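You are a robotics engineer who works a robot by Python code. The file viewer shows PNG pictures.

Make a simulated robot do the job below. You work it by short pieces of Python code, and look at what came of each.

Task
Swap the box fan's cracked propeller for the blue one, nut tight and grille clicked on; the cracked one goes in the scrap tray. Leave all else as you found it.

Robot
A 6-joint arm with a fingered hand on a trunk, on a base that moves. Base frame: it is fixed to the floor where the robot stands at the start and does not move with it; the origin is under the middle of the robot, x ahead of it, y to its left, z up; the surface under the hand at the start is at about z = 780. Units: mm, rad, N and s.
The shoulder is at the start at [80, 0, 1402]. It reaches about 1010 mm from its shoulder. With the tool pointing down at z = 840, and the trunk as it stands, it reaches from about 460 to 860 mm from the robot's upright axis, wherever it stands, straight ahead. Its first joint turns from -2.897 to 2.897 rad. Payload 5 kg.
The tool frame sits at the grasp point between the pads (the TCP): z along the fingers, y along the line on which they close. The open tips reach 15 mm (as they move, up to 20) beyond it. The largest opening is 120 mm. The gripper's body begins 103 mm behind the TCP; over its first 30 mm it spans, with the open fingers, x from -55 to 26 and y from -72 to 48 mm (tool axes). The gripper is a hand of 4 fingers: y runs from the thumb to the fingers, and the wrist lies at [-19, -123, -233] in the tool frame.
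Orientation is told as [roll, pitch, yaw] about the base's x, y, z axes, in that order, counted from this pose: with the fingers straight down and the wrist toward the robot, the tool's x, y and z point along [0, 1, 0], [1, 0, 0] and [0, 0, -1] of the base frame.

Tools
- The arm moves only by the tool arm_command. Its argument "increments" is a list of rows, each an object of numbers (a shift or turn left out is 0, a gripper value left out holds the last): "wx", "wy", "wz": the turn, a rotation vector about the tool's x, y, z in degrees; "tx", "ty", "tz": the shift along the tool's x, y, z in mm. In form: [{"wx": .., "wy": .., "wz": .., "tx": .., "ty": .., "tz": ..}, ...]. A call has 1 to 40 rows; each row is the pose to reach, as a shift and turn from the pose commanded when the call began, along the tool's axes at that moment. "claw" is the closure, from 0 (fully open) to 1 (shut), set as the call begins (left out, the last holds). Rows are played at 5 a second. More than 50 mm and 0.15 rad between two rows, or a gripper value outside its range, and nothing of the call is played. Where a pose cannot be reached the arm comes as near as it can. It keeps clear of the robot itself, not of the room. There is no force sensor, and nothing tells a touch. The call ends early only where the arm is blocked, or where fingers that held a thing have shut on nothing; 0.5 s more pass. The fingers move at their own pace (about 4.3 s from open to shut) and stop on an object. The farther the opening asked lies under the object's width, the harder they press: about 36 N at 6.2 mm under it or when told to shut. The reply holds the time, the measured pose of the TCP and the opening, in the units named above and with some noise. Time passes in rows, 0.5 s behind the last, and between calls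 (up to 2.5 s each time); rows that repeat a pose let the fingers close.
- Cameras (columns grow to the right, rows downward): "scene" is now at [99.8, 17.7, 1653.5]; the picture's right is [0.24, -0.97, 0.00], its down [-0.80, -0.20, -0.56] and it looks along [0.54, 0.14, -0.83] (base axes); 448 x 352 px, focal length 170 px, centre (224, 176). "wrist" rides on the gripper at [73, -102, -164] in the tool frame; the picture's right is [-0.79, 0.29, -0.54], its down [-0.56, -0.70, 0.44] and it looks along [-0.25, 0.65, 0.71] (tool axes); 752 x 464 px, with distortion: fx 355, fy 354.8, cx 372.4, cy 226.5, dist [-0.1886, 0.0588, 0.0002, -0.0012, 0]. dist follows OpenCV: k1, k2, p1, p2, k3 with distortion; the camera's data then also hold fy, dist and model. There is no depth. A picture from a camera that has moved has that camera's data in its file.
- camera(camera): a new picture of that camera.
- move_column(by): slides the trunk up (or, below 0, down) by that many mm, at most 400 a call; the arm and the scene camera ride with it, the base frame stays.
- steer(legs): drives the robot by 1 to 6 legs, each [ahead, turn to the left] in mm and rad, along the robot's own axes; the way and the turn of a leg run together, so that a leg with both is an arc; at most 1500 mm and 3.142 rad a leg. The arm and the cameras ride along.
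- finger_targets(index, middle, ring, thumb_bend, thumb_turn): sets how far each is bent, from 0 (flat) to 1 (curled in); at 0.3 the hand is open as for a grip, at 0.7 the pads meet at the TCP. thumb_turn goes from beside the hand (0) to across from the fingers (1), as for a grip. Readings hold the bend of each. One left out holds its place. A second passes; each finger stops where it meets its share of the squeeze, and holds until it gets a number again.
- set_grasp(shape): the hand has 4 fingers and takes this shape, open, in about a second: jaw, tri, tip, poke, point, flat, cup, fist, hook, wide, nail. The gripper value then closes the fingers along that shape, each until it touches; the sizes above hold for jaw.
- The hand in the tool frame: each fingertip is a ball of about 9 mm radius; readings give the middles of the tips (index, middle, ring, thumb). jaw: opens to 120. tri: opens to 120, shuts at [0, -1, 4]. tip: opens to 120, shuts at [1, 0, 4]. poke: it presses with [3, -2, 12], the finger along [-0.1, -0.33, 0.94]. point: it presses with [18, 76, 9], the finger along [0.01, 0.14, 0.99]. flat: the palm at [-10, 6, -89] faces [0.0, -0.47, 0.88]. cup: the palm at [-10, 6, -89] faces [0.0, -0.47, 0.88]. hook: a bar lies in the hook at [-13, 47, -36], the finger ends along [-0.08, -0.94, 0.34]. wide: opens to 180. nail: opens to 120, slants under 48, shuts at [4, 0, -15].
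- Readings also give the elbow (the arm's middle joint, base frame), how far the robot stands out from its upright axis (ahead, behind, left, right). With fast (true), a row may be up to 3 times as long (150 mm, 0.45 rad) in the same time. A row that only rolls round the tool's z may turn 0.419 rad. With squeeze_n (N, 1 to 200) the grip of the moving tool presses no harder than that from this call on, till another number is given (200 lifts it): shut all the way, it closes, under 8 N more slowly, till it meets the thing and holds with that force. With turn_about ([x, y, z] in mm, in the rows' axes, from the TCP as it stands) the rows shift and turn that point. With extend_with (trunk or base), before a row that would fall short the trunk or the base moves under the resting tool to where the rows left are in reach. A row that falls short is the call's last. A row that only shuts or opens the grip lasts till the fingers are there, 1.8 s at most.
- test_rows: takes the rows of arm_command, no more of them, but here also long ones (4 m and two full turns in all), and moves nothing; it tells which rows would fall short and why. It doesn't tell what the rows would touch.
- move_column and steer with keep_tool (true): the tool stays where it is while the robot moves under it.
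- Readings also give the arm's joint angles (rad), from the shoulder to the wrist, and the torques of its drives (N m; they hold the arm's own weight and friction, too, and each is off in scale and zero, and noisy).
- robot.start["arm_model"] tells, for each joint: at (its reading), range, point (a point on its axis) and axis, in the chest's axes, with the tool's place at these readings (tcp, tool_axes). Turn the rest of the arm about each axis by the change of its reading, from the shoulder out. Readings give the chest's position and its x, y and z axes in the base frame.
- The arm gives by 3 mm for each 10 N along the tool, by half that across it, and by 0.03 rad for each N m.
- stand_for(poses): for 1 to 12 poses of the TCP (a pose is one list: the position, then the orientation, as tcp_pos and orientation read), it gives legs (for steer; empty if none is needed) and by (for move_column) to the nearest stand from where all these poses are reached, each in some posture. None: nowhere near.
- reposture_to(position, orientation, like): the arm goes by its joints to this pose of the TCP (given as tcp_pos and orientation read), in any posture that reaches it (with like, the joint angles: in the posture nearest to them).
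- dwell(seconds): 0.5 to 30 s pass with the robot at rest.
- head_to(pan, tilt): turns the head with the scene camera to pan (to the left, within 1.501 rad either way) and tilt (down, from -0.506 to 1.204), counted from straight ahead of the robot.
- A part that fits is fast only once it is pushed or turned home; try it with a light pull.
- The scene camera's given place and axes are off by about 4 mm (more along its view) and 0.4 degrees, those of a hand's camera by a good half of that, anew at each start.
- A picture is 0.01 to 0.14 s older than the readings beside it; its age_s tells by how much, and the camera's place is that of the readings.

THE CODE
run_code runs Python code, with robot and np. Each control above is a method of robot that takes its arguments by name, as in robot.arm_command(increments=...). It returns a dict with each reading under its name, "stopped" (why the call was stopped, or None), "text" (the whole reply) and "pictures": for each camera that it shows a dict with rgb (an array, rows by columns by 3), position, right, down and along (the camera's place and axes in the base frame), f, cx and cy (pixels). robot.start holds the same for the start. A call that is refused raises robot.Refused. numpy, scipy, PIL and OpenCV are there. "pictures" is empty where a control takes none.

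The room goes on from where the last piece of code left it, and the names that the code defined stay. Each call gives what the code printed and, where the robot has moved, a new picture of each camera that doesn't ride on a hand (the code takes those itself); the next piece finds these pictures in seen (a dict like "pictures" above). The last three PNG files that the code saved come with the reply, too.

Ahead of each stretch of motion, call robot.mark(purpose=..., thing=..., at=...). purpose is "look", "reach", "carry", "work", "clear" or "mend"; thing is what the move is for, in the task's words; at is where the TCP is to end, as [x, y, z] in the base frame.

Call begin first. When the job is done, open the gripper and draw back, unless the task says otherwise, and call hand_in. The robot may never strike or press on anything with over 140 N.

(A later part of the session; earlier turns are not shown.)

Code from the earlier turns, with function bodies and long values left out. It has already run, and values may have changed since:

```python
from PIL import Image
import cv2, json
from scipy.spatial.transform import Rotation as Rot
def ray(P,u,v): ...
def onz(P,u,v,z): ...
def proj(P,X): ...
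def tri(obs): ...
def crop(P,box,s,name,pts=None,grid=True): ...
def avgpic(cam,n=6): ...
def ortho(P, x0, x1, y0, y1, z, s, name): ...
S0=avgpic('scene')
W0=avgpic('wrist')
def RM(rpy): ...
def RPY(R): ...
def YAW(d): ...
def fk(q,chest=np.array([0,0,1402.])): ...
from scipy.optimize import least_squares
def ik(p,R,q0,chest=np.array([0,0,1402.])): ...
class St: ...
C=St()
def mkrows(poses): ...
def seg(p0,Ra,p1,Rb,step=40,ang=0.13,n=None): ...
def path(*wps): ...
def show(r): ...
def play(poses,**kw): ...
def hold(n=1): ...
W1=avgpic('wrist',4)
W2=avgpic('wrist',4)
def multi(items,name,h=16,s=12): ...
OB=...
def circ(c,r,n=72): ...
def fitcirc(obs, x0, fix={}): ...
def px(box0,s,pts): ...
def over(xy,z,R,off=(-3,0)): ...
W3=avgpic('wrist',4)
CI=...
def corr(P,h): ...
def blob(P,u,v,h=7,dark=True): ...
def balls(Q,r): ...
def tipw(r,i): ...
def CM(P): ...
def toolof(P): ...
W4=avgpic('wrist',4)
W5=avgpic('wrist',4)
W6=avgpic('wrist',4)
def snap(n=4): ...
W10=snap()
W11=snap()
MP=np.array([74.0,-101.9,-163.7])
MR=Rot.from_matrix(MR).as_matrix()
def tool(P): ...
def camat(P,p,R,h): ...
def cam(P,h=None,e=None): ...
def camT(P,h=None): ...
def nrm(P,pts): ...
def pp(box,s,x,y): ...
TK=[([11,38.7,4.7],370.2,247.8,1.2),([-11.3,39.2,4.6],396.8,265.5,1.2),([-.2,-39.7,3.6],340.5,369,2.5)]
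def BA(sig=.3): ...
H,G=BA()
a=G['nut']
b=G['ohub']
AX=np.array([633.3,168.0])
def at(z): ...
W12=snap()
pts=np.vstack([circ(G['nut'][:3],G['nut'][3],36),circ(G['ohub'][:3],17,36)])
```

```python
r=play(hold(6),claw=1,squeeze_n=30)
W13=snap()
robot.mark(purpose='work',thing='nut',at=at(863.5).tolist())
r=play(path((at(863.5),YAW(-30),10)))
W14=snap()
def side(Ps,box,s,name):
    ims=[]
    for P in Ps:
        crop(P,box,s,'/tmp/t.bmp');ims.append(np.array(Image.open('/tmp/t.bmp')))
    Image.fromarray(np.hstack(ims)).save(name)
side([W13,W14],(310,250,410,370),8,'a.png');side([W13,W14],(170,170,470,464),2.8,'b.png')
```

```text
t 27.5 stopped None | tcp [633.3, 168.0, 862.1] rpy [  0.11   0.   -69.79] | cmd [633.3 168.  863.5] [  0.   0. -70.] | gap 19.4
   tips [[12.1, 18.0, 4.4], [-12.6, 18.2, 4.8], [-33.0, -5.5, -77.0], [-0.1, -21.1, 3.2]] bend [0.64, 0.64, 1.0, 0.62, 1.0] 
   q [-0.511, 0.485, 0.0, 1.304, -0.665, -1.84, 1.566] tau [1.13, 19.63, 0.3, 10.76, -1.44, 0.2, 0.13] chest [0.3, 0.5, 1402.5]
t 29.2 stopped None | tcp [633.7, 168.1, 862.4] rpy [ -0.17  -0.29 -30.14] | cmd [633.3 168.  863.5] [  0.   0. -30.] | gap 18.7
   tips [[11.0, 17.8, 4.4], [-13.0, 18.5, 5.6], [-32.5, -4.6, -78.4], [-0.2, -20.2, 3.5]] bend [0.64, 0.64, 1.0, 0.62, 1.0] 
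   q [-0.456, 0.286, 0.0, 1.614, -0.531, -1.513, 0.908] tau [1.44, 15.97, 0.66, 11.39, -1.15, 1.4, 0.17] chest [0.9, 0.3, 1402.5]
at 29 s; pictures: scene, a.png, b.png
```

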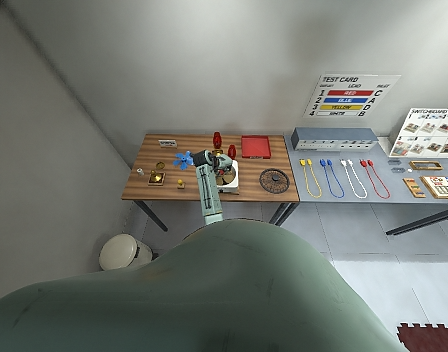

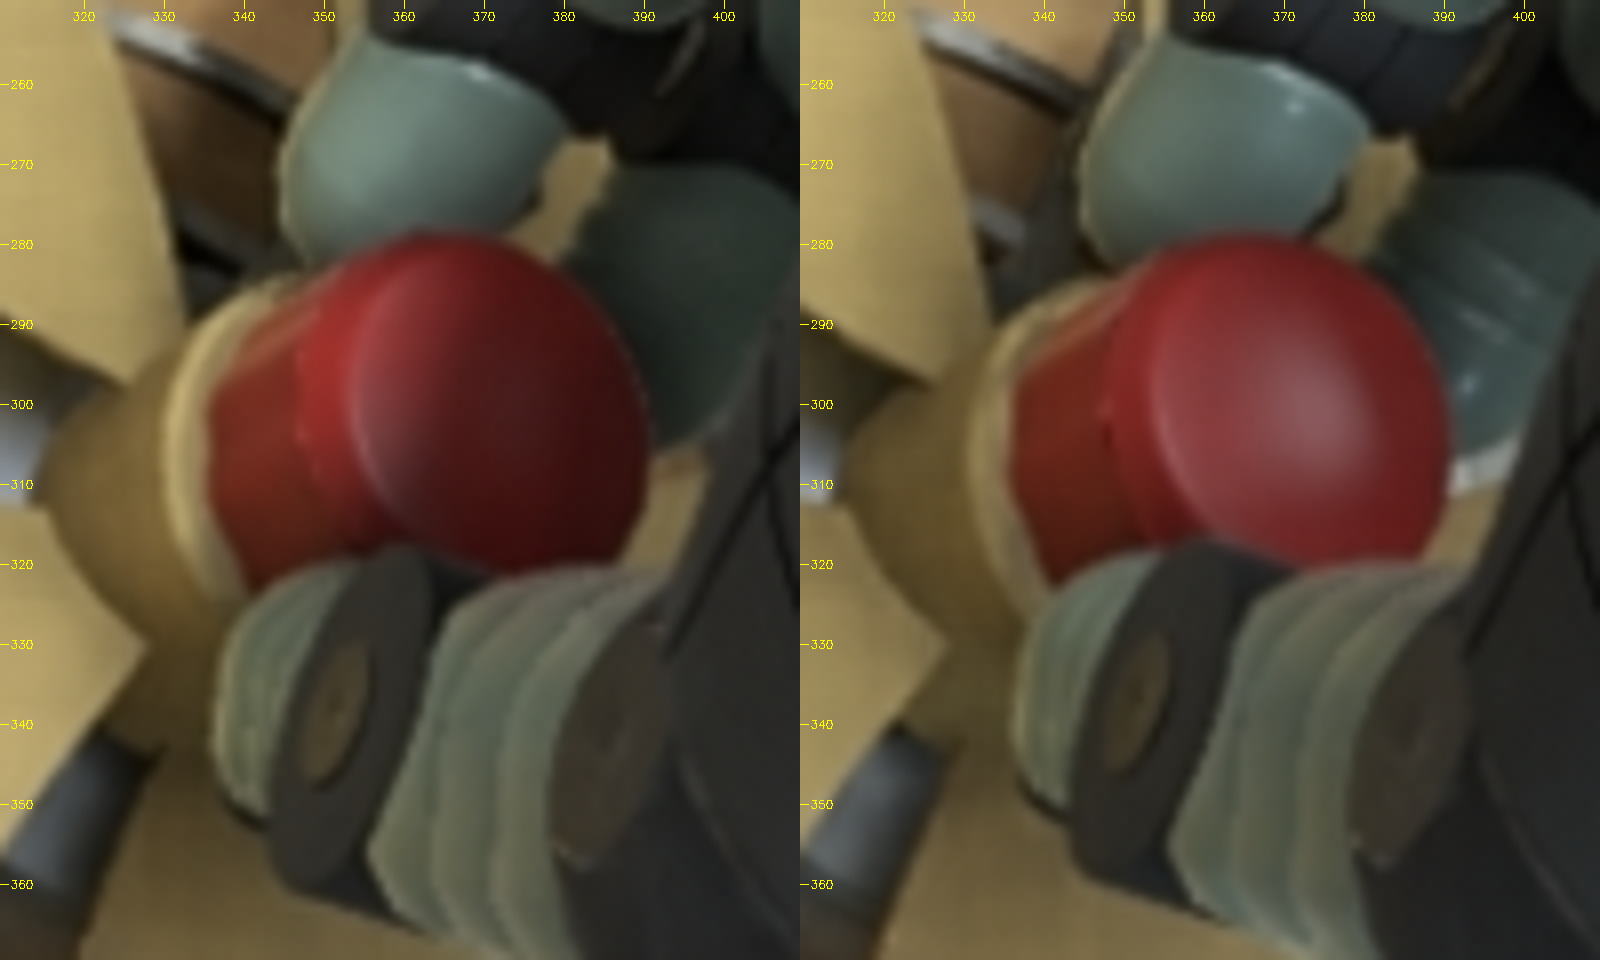

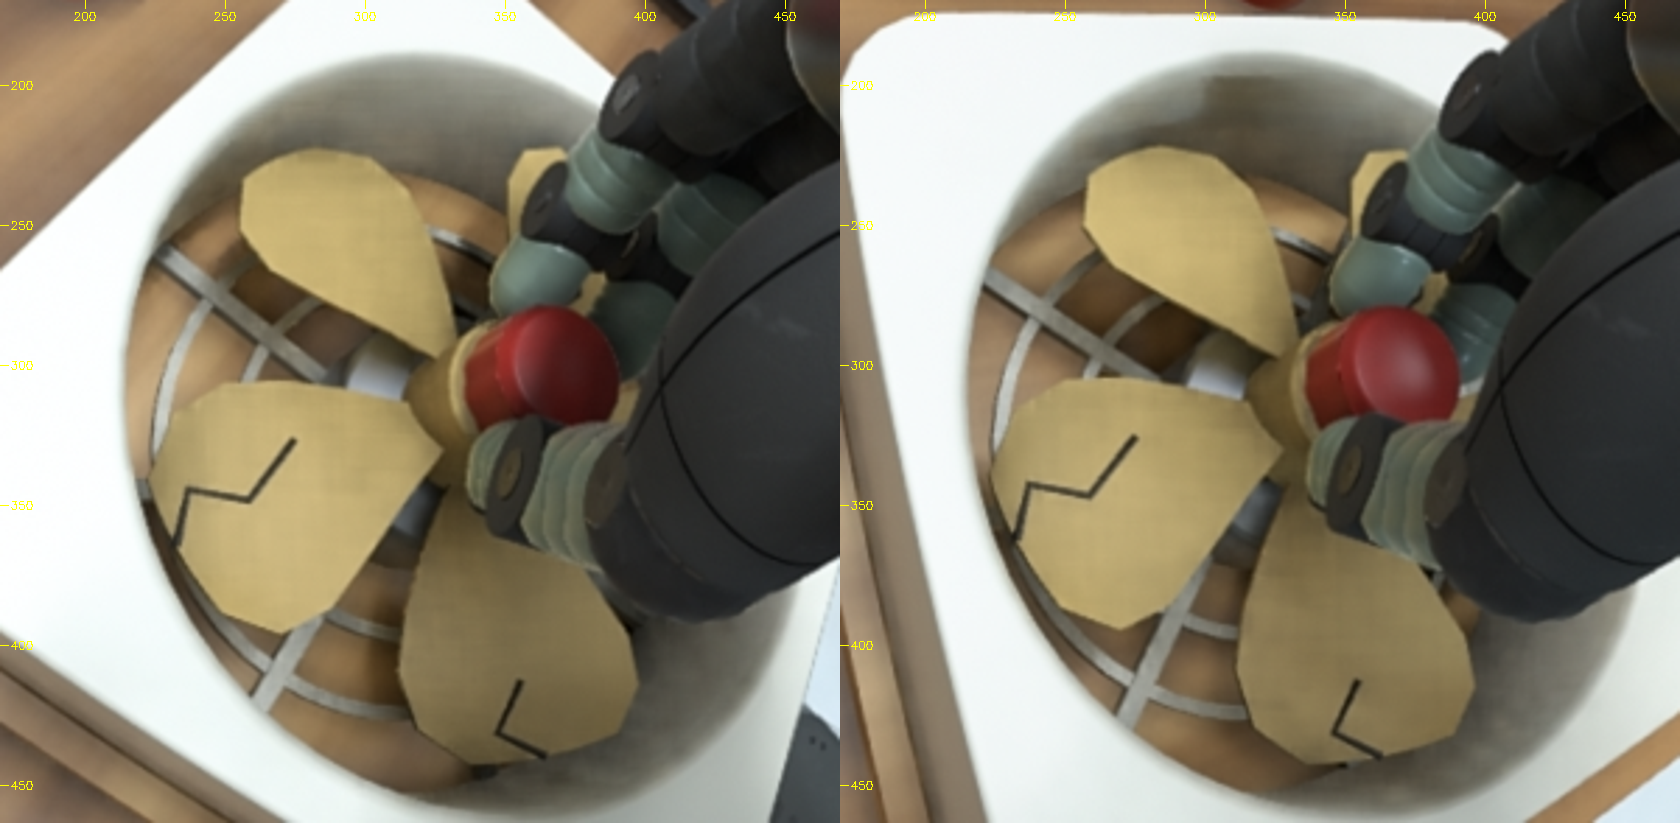

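```python
def turn(a0,a1,z0,z1,d=8.4):
    n=int(np.ceil(abs(a1-a0)/d))
    return [(at(z0+(z1-z0)*k/n),YAW(a0+(a1-a0)*k/n)) for k in range(1,n+1)]
r=play(turn(-30,130,863.5,866))
W15=snap()
side([W13,W15],(310,250,410,370),8,'a.png');side([W13,W15],(170,170,470,464),2.8,'b.png')
```

```text
t 33.7 stopped None | tcp [633.7, 167.7, 864.2] rpy [ -0.17  -0.29 130.41] | cmd [633.3 168.  866. ] [  0.   0. 130.] | gap 18.3
   tips [[10.6, 16.4, 3.9], [-11.9, 17.4, 5.2], [-32.5, -4.6, -78.4], [1.1, -21.4, 3.5]] bend [0.65, 0.64, 1.0, 0.62, 1.0] 
   q [-0.133, 0.78, 0.0, 0.777, 0.567, -1.892, -2.054] tau [0.31, 24.52, -0.03, 9.47, 1.36, -1.68, 0.1] chest [1.7, 0.4, 1402.9]
at 34 s; pictures: scene, a.png, b.png
```

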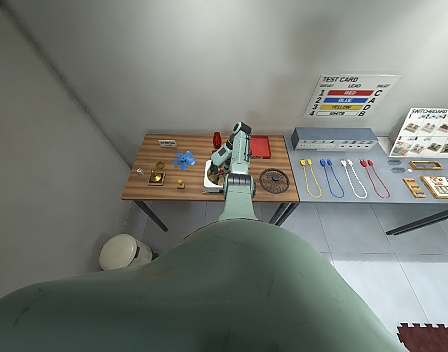

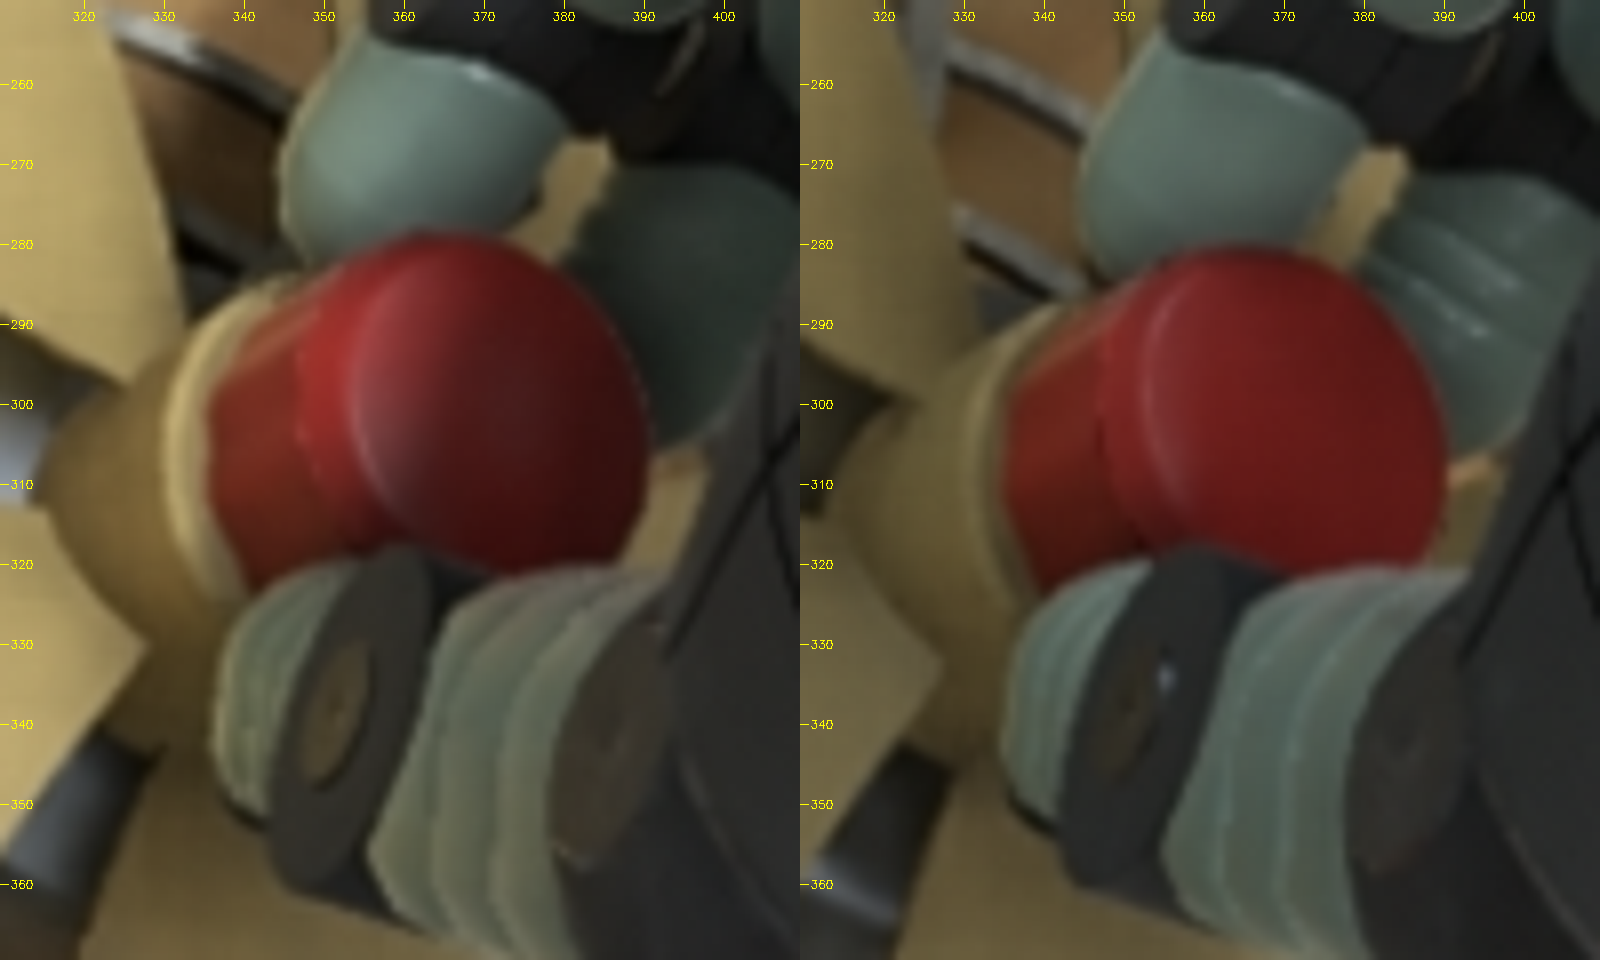

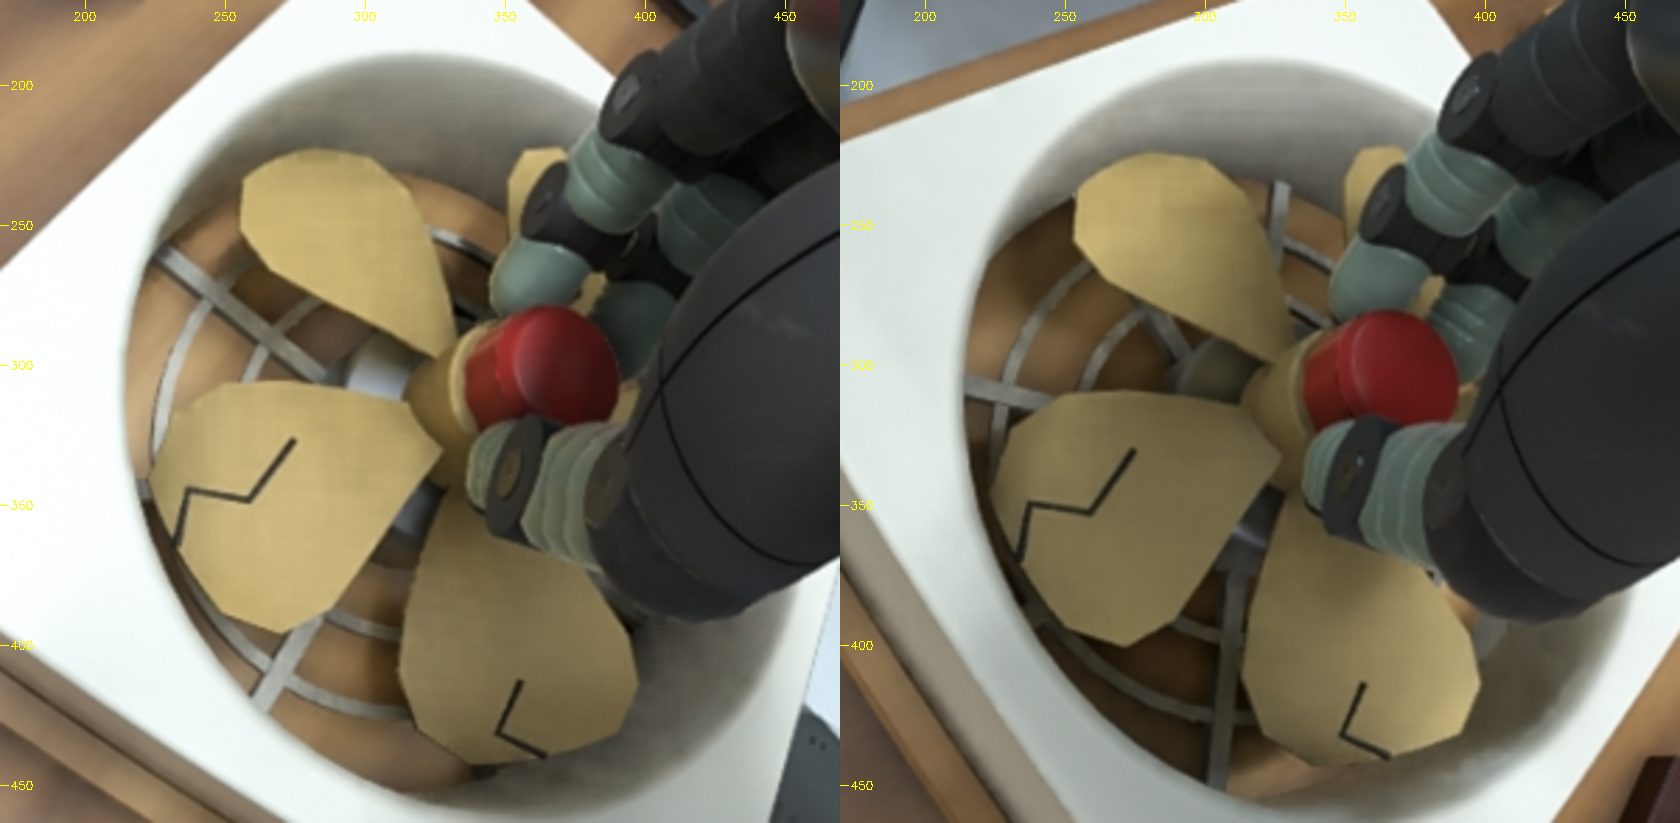

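```python
r=play(hold(3)+turn(130,-70,866,866,d=14.3),claw=0.62)
W16=snap()
ims=[]
for P in (W12,W16):
    crop(cam(P),(310,250,410,370),8,'/tmp/t.bmp',pts);ims.append(np.array(Image.open('/tmp/t.bmp')))
Image.fromarray(np.hstack(ims)).save('a.png')
side([W12,W16],(170,170,470,464),2.8,'b.png')
```

```text
t 38.6 stopped None | tcp [633.6, 168.2, 865.1] rpy [  0.4    0.   -70.07] | cmd [633.3 168.  866. ] [  0.   0. -70.] | gap 47.2
   tips [[11.7, 32.1, 5.1], [-11.5, 32.6, 5.2], [-32.5, -8.6, -64.7], [0.2, -33.5, 3.7]] bend [0.55, 0.55, 0.95, 0.53, 1.0] 
   q [-0.511, 0.483, 0.0, 1.314, -0.665, -1.843, 1.566] tau [0.88, 19.14, -0.16, 10.25, -1.35, 0.28, -0.13] chest [0.2, -0.6, 1401.9]
at 39 s; pictures: scene, a.png, b.png
```

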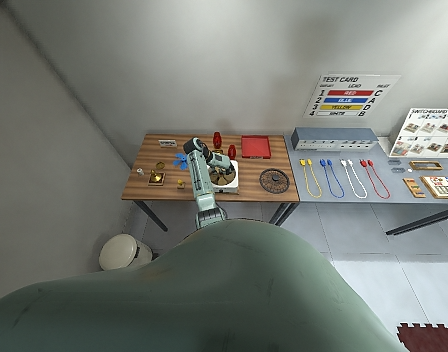

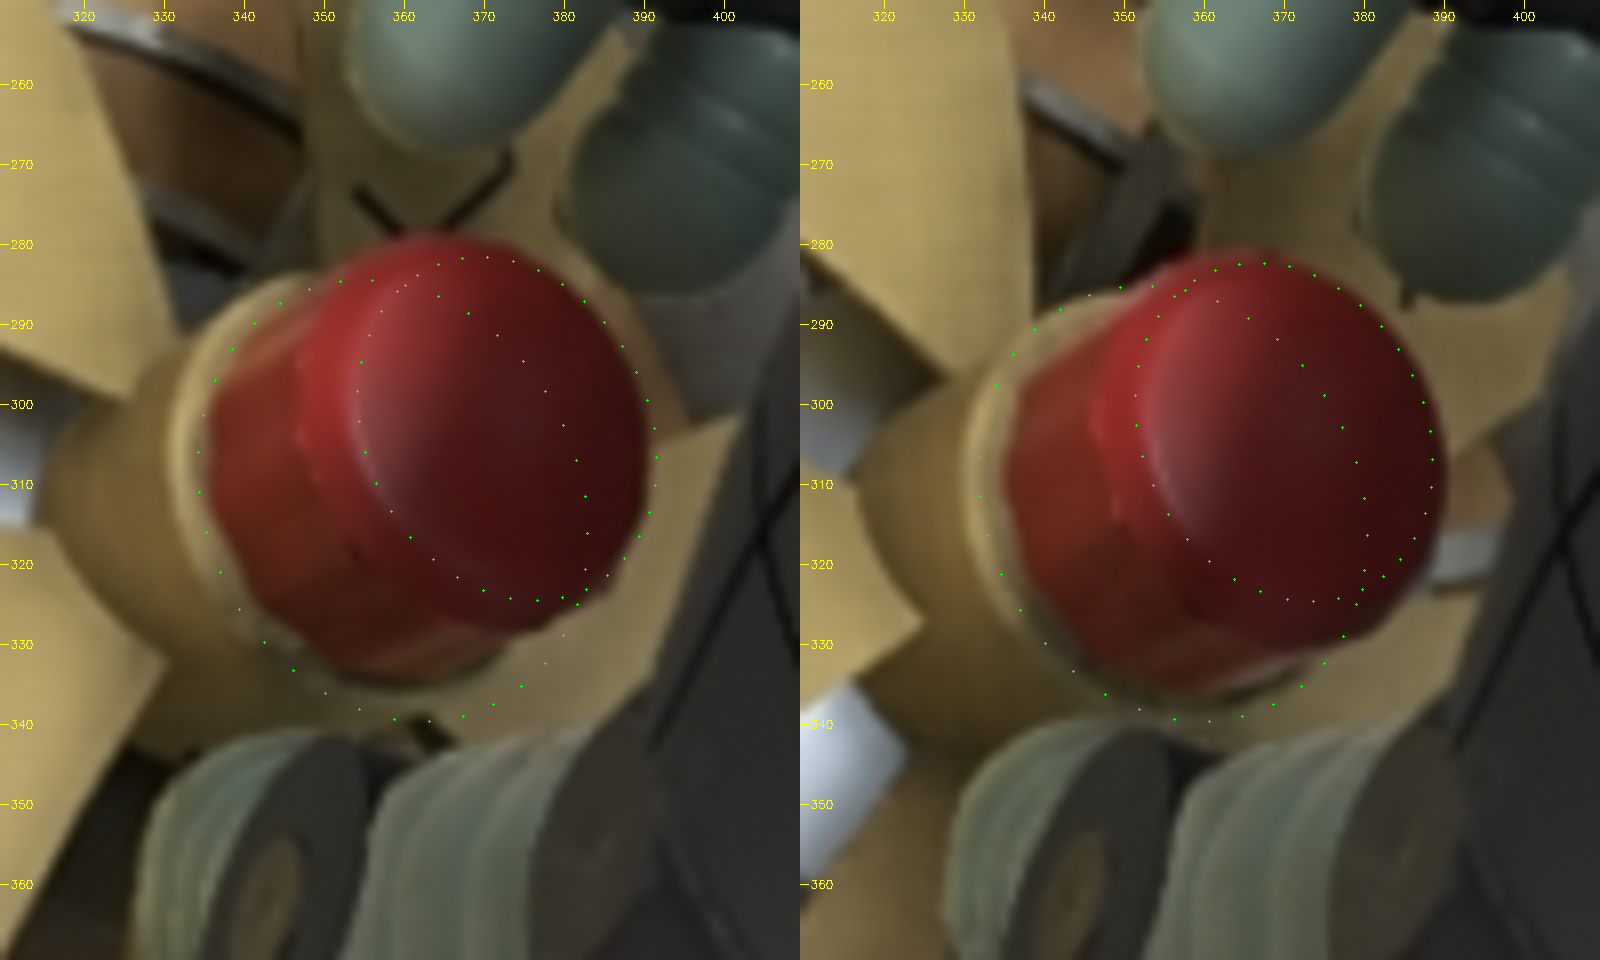

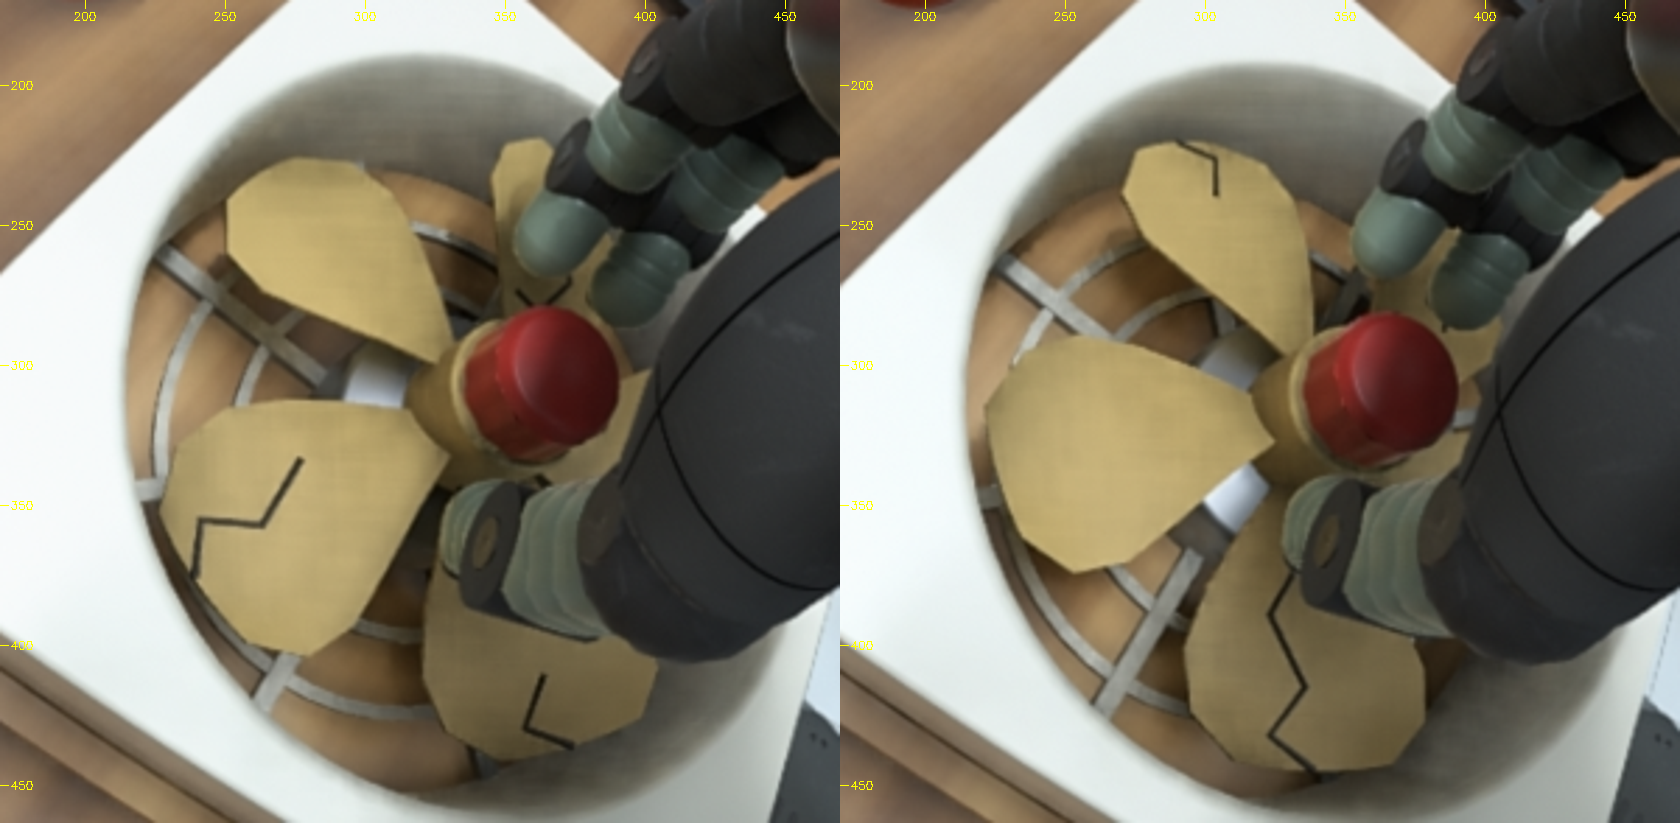

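```python
from scipy.ndimage import map_coordinates, gaussian_filter
def reg(A,B,mask,x0=(0,0)):
    vv,uu=np.nonzero(mask);a=A['rgb'].astype(float)[vv,uu];Bf=B['rgb'].astype(float)
    def f(x):
        b=np.stack([map_coordinates(Bf[200:420,250:450,c],[vv+x[1]-200,uu+x[0]-250],order=3) for c in range(3)],1)
        return (b*x[2]-a).ravel()
    s=least_squares(f,[*x0,1.],diff_step=None,x_scale=[1,1,.1]);return s.x,np.std(s.fun)
vv,uu=np.mgrid[:464,:752]
mtop=((uu-371)/22)**2+((vv-301)/16)**2<1
mtop&=uu<362
mhub=(uu>325)&(uu<334)&(vv>300)&(vv<318)
print('nut top',reg(W12,W16,mtop,(0,2)));print('hub',reg(W12,W16,mhub,(0,2)))
for P,dv in ((W12,0),(W16,2)):
    print(P['rgb'][306+dv,326:340].tolist());print(P['rgb'][300+dv,349:358,2].tolist(),P['rgb'][304+dv,386:395,1].tolist())
def unwrap(P,c,r,z0,z1):
    Q=cam(P);a=np.radians(np.arange(0,360,.25));zs=np.arange(z1,z0,-.12)
    A,Z=np.meshgrid(a,zs);uv=proj(Q,np.stack([c[0]+r*np.cos(A).ravel(),c[1]+r*np.sin(A).ravel(),Z.ravel()],1)).astype(np.float32)
    return cv2.remap(P['rgb'],uv[:,0].reshape(A.shape),uv[:,1].reshape(A.shape),cv2.INTER_CUBIC)
ims=[]
for P in (W12,W13,W14,W15,W16):
    Q=dict(P);Q['rgb']=np.clip((P['rgb']/255.)**.7*300,0,255).astype(np.uint8);crop(Q,(326,274,366,344),9,'/tmp/t.bmp');ims.append(np.array(Image.open('/tmp/t.bmp')))
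Image.fromarray(np.hstack(ims)).save('a.png')
crop(W10,(70,360,230,450),10,'b.png')
crop(S0,(208,182,234,198),50,'c.png')
```

```text
nut top (array([-0.3 ,  2.59,  1.03]), np.float64(2.135770532384761))
hub (array([-0.93,  3.06,  1.03]), np.float64(6.045313794537456))
[[112, 92, 52], [115, 95, 54], [116, 94, 53], [115, 94, 51], [130, 109, 62], [163, 143, 92], [180, 161, 111], [152, 134, 90], [124, 104, 69], [120, 91, 64], [108, 64, 44], [101, 45, 30], [106, 43, 31], [109, 44, 32]]
[40, 40, 40, 48, 64, 75, 68, 63, 59] [18, 17, 16, 16, 28, 57, 70, 74, 83]
[[114, 92, 52], [117, 95, 54], [118, 96, 54], [125, 103, 59], [145, 125, 79], [158, 140, 94], [147, 130, 86], [133, 114, 76], [130, 104, 72], [114, 74, 50], [99, 47, 30], [102, 43, 28], [102, 41, 28], [104, 42, 28]]
[36, 35, 40, 52, 69, 68, 65, 62, 58] [17, 17, 17, 18, 47, 91, 82, 74, 72]
at 39 s; pictures: a.png, b.png, c.png
```

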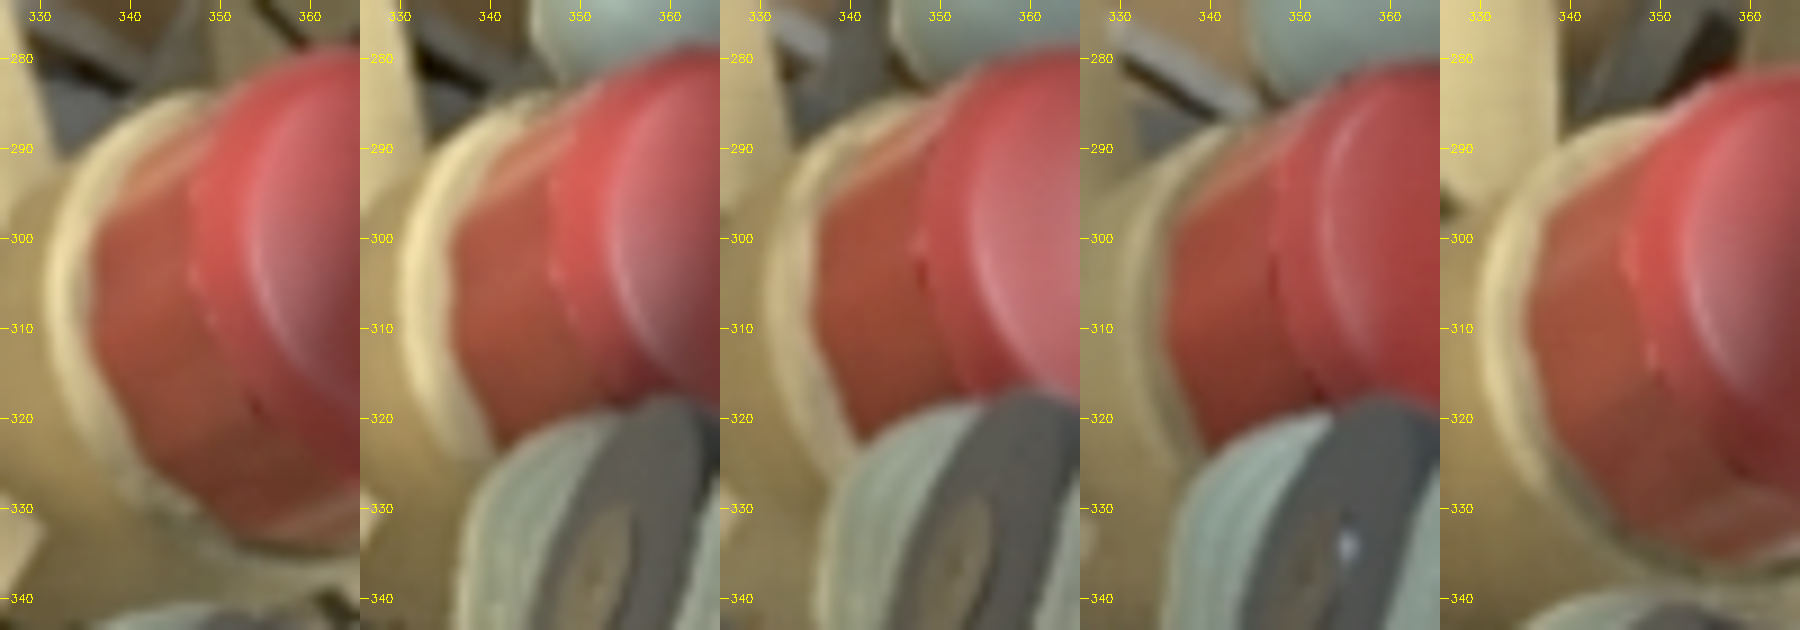

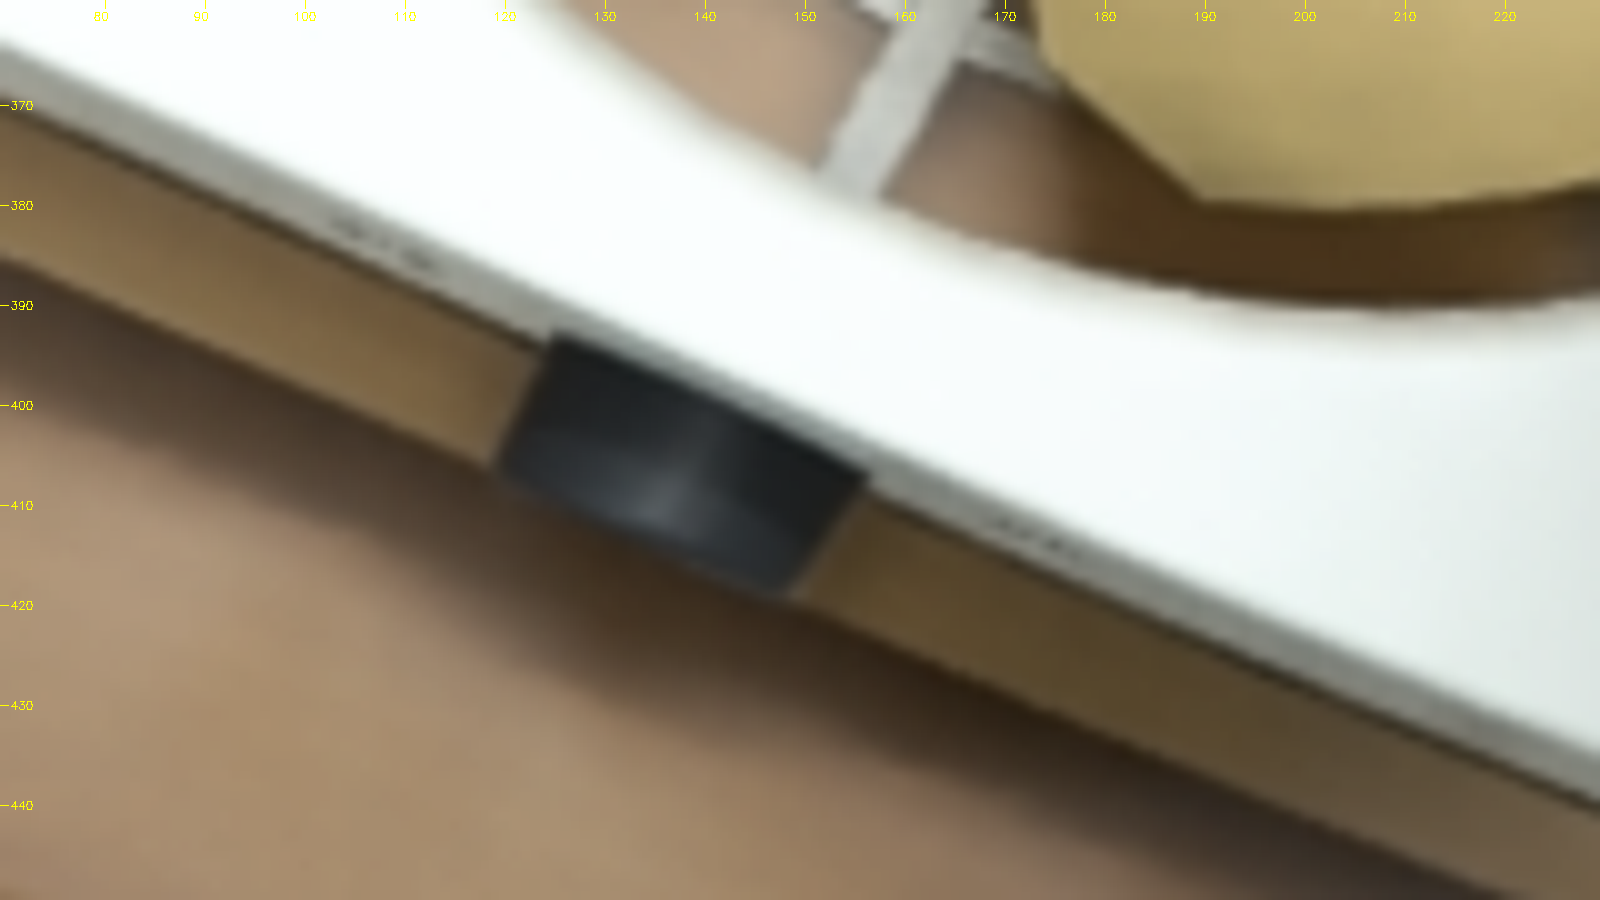

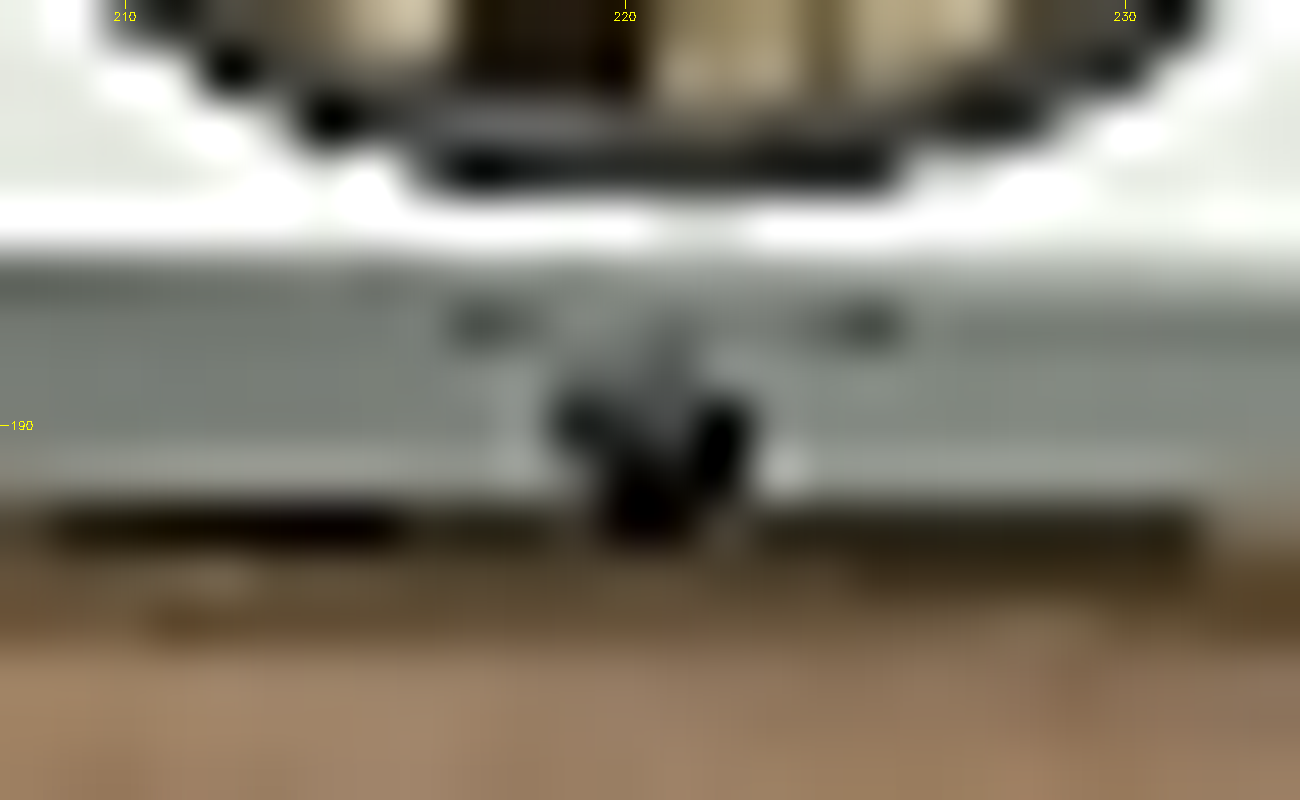

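```python
r=play(hold(5)+turn(-70,130,866,869),claw=1)
W17=snap()
side([W15,W17],(310,250,410,370),8,'a.png');side([W16,W17],(170,170,470,464),2.8,'b.png')
```

```text
t 46.1 stopped None | tcp [633.7, 168.0, 865.8] rpy [ -0.11   0.11 130.29] | cmd [633.3 168.  869. ] [  0.   0. 130.] | gap 17.9
   tips [[12.2, 16.9, 4.1], [-10.4, 17.1, 4.5], [-32.8, -4.8, -77.5], [0.2, -21.6, 3.1]] bend [0.65, 0.65, 1.0, 0.62, 1.0] 
   q [-0.133, 0.773, 0.0, 0.801, 0.564, -1.901, -2.044] tau [0.49, 24.42, -0.14, 9.73, 1.26, -1.55, 0.14] chest [1.9, -0.2, 1402.3]
at 46 s; pictures: scene, a.png, b.png
```

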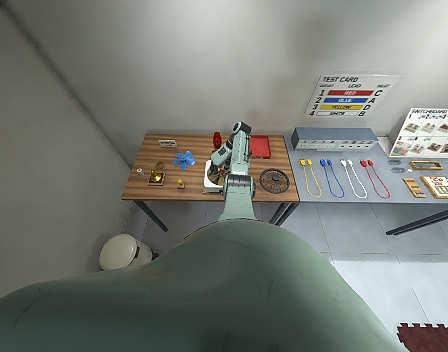

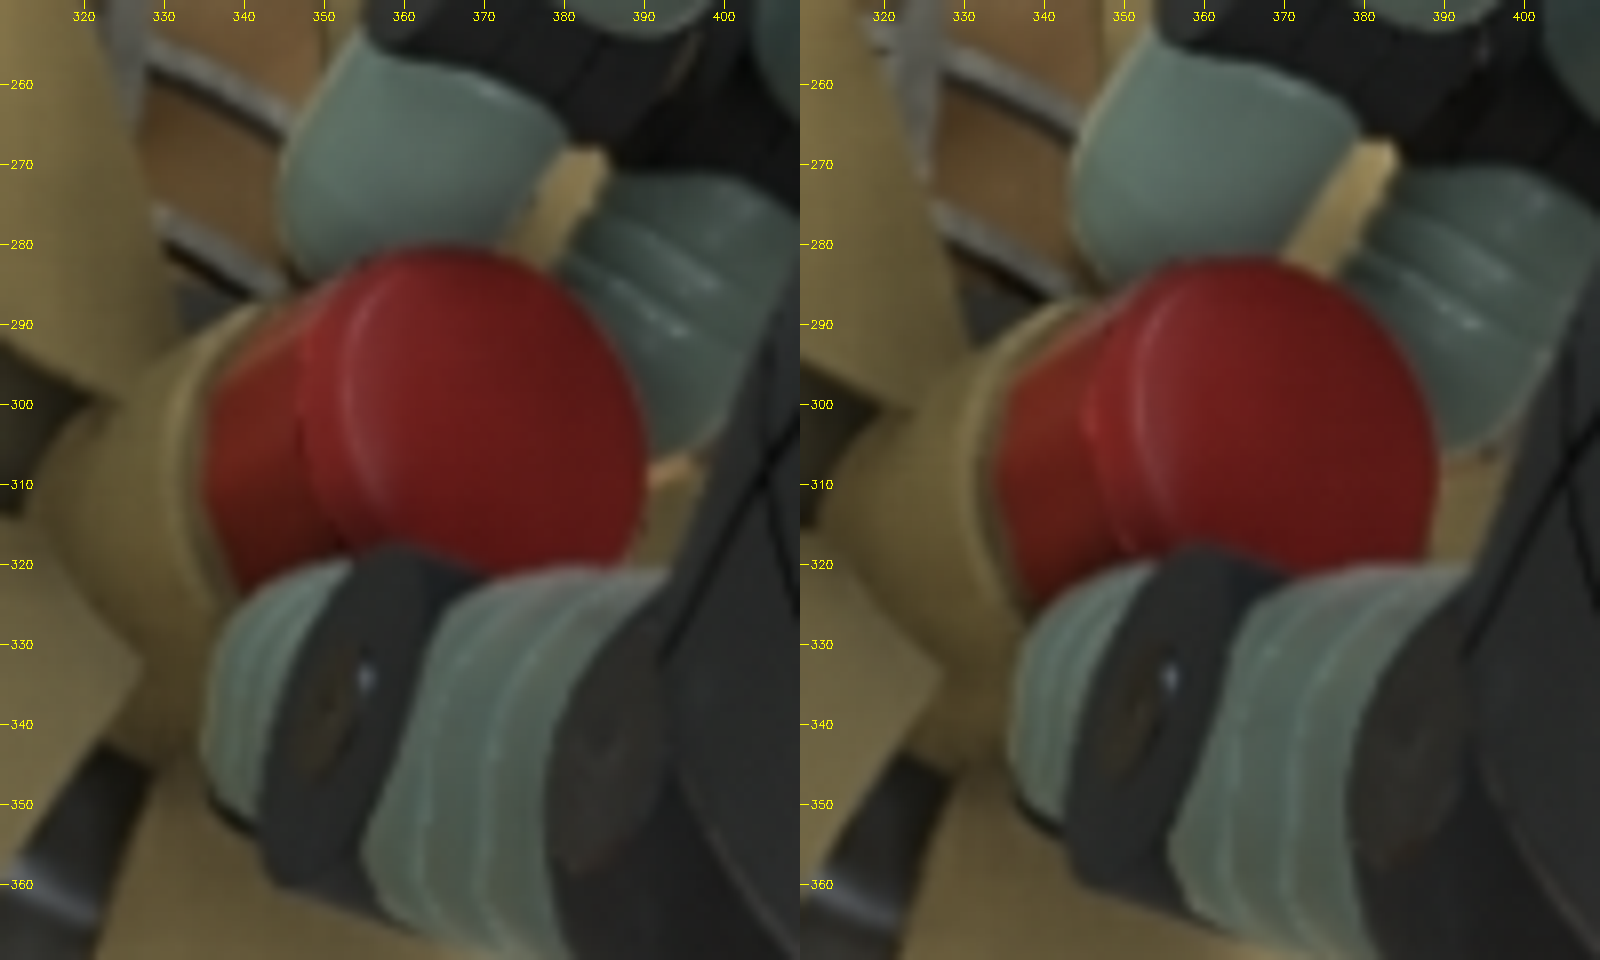

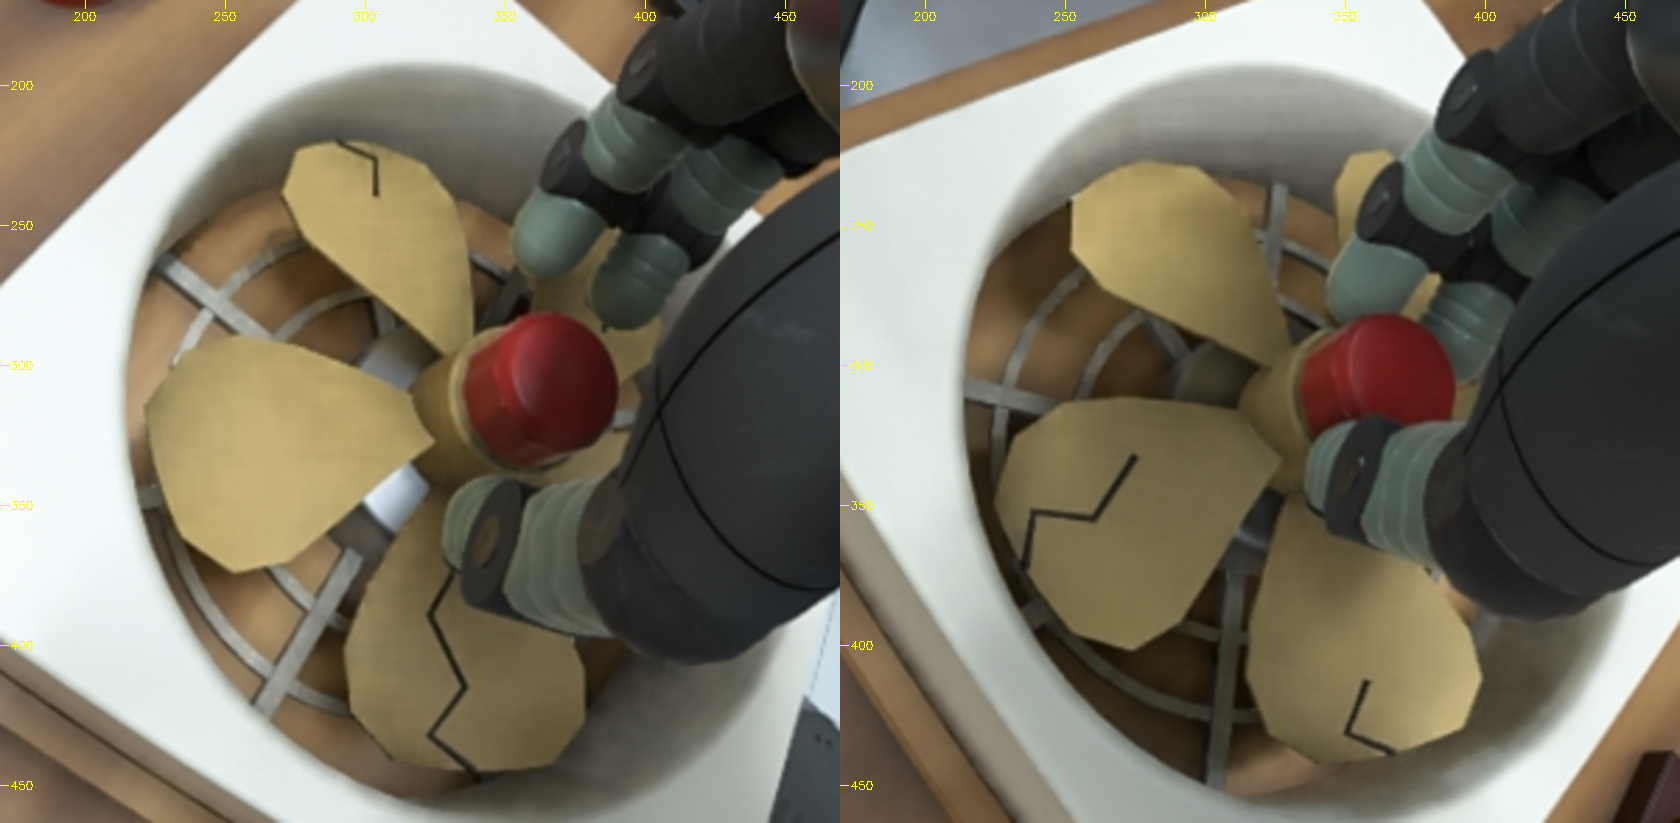

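```python
def gam(P,g=.7,k=300):
    Q=dict(P);Q['rgb']=np.clip((P['rgb']/255.)**g*k,0,255).astype(np.uint8);return Q
def redness(P):
    a=P['rgb'].astype(float);x=(a[...,0]-a[...,1])/(a[...,0]+a[...,1]+1)
    Q=dict(P);Q['rgb']=np.repeat(np.clip(x*400,0,255).astype(np.uint8)[...,None],3,2);return Q
side([gam(P,.8,450) for P in (W15,W17)],(320,274,370,334),17,'a.png')
side([redness(P) for P in (W13,W15,W16,W17)],(325,274,361,334),12,'b.png')
```

```text
at 46 s; pictures: a.png, b.png
```

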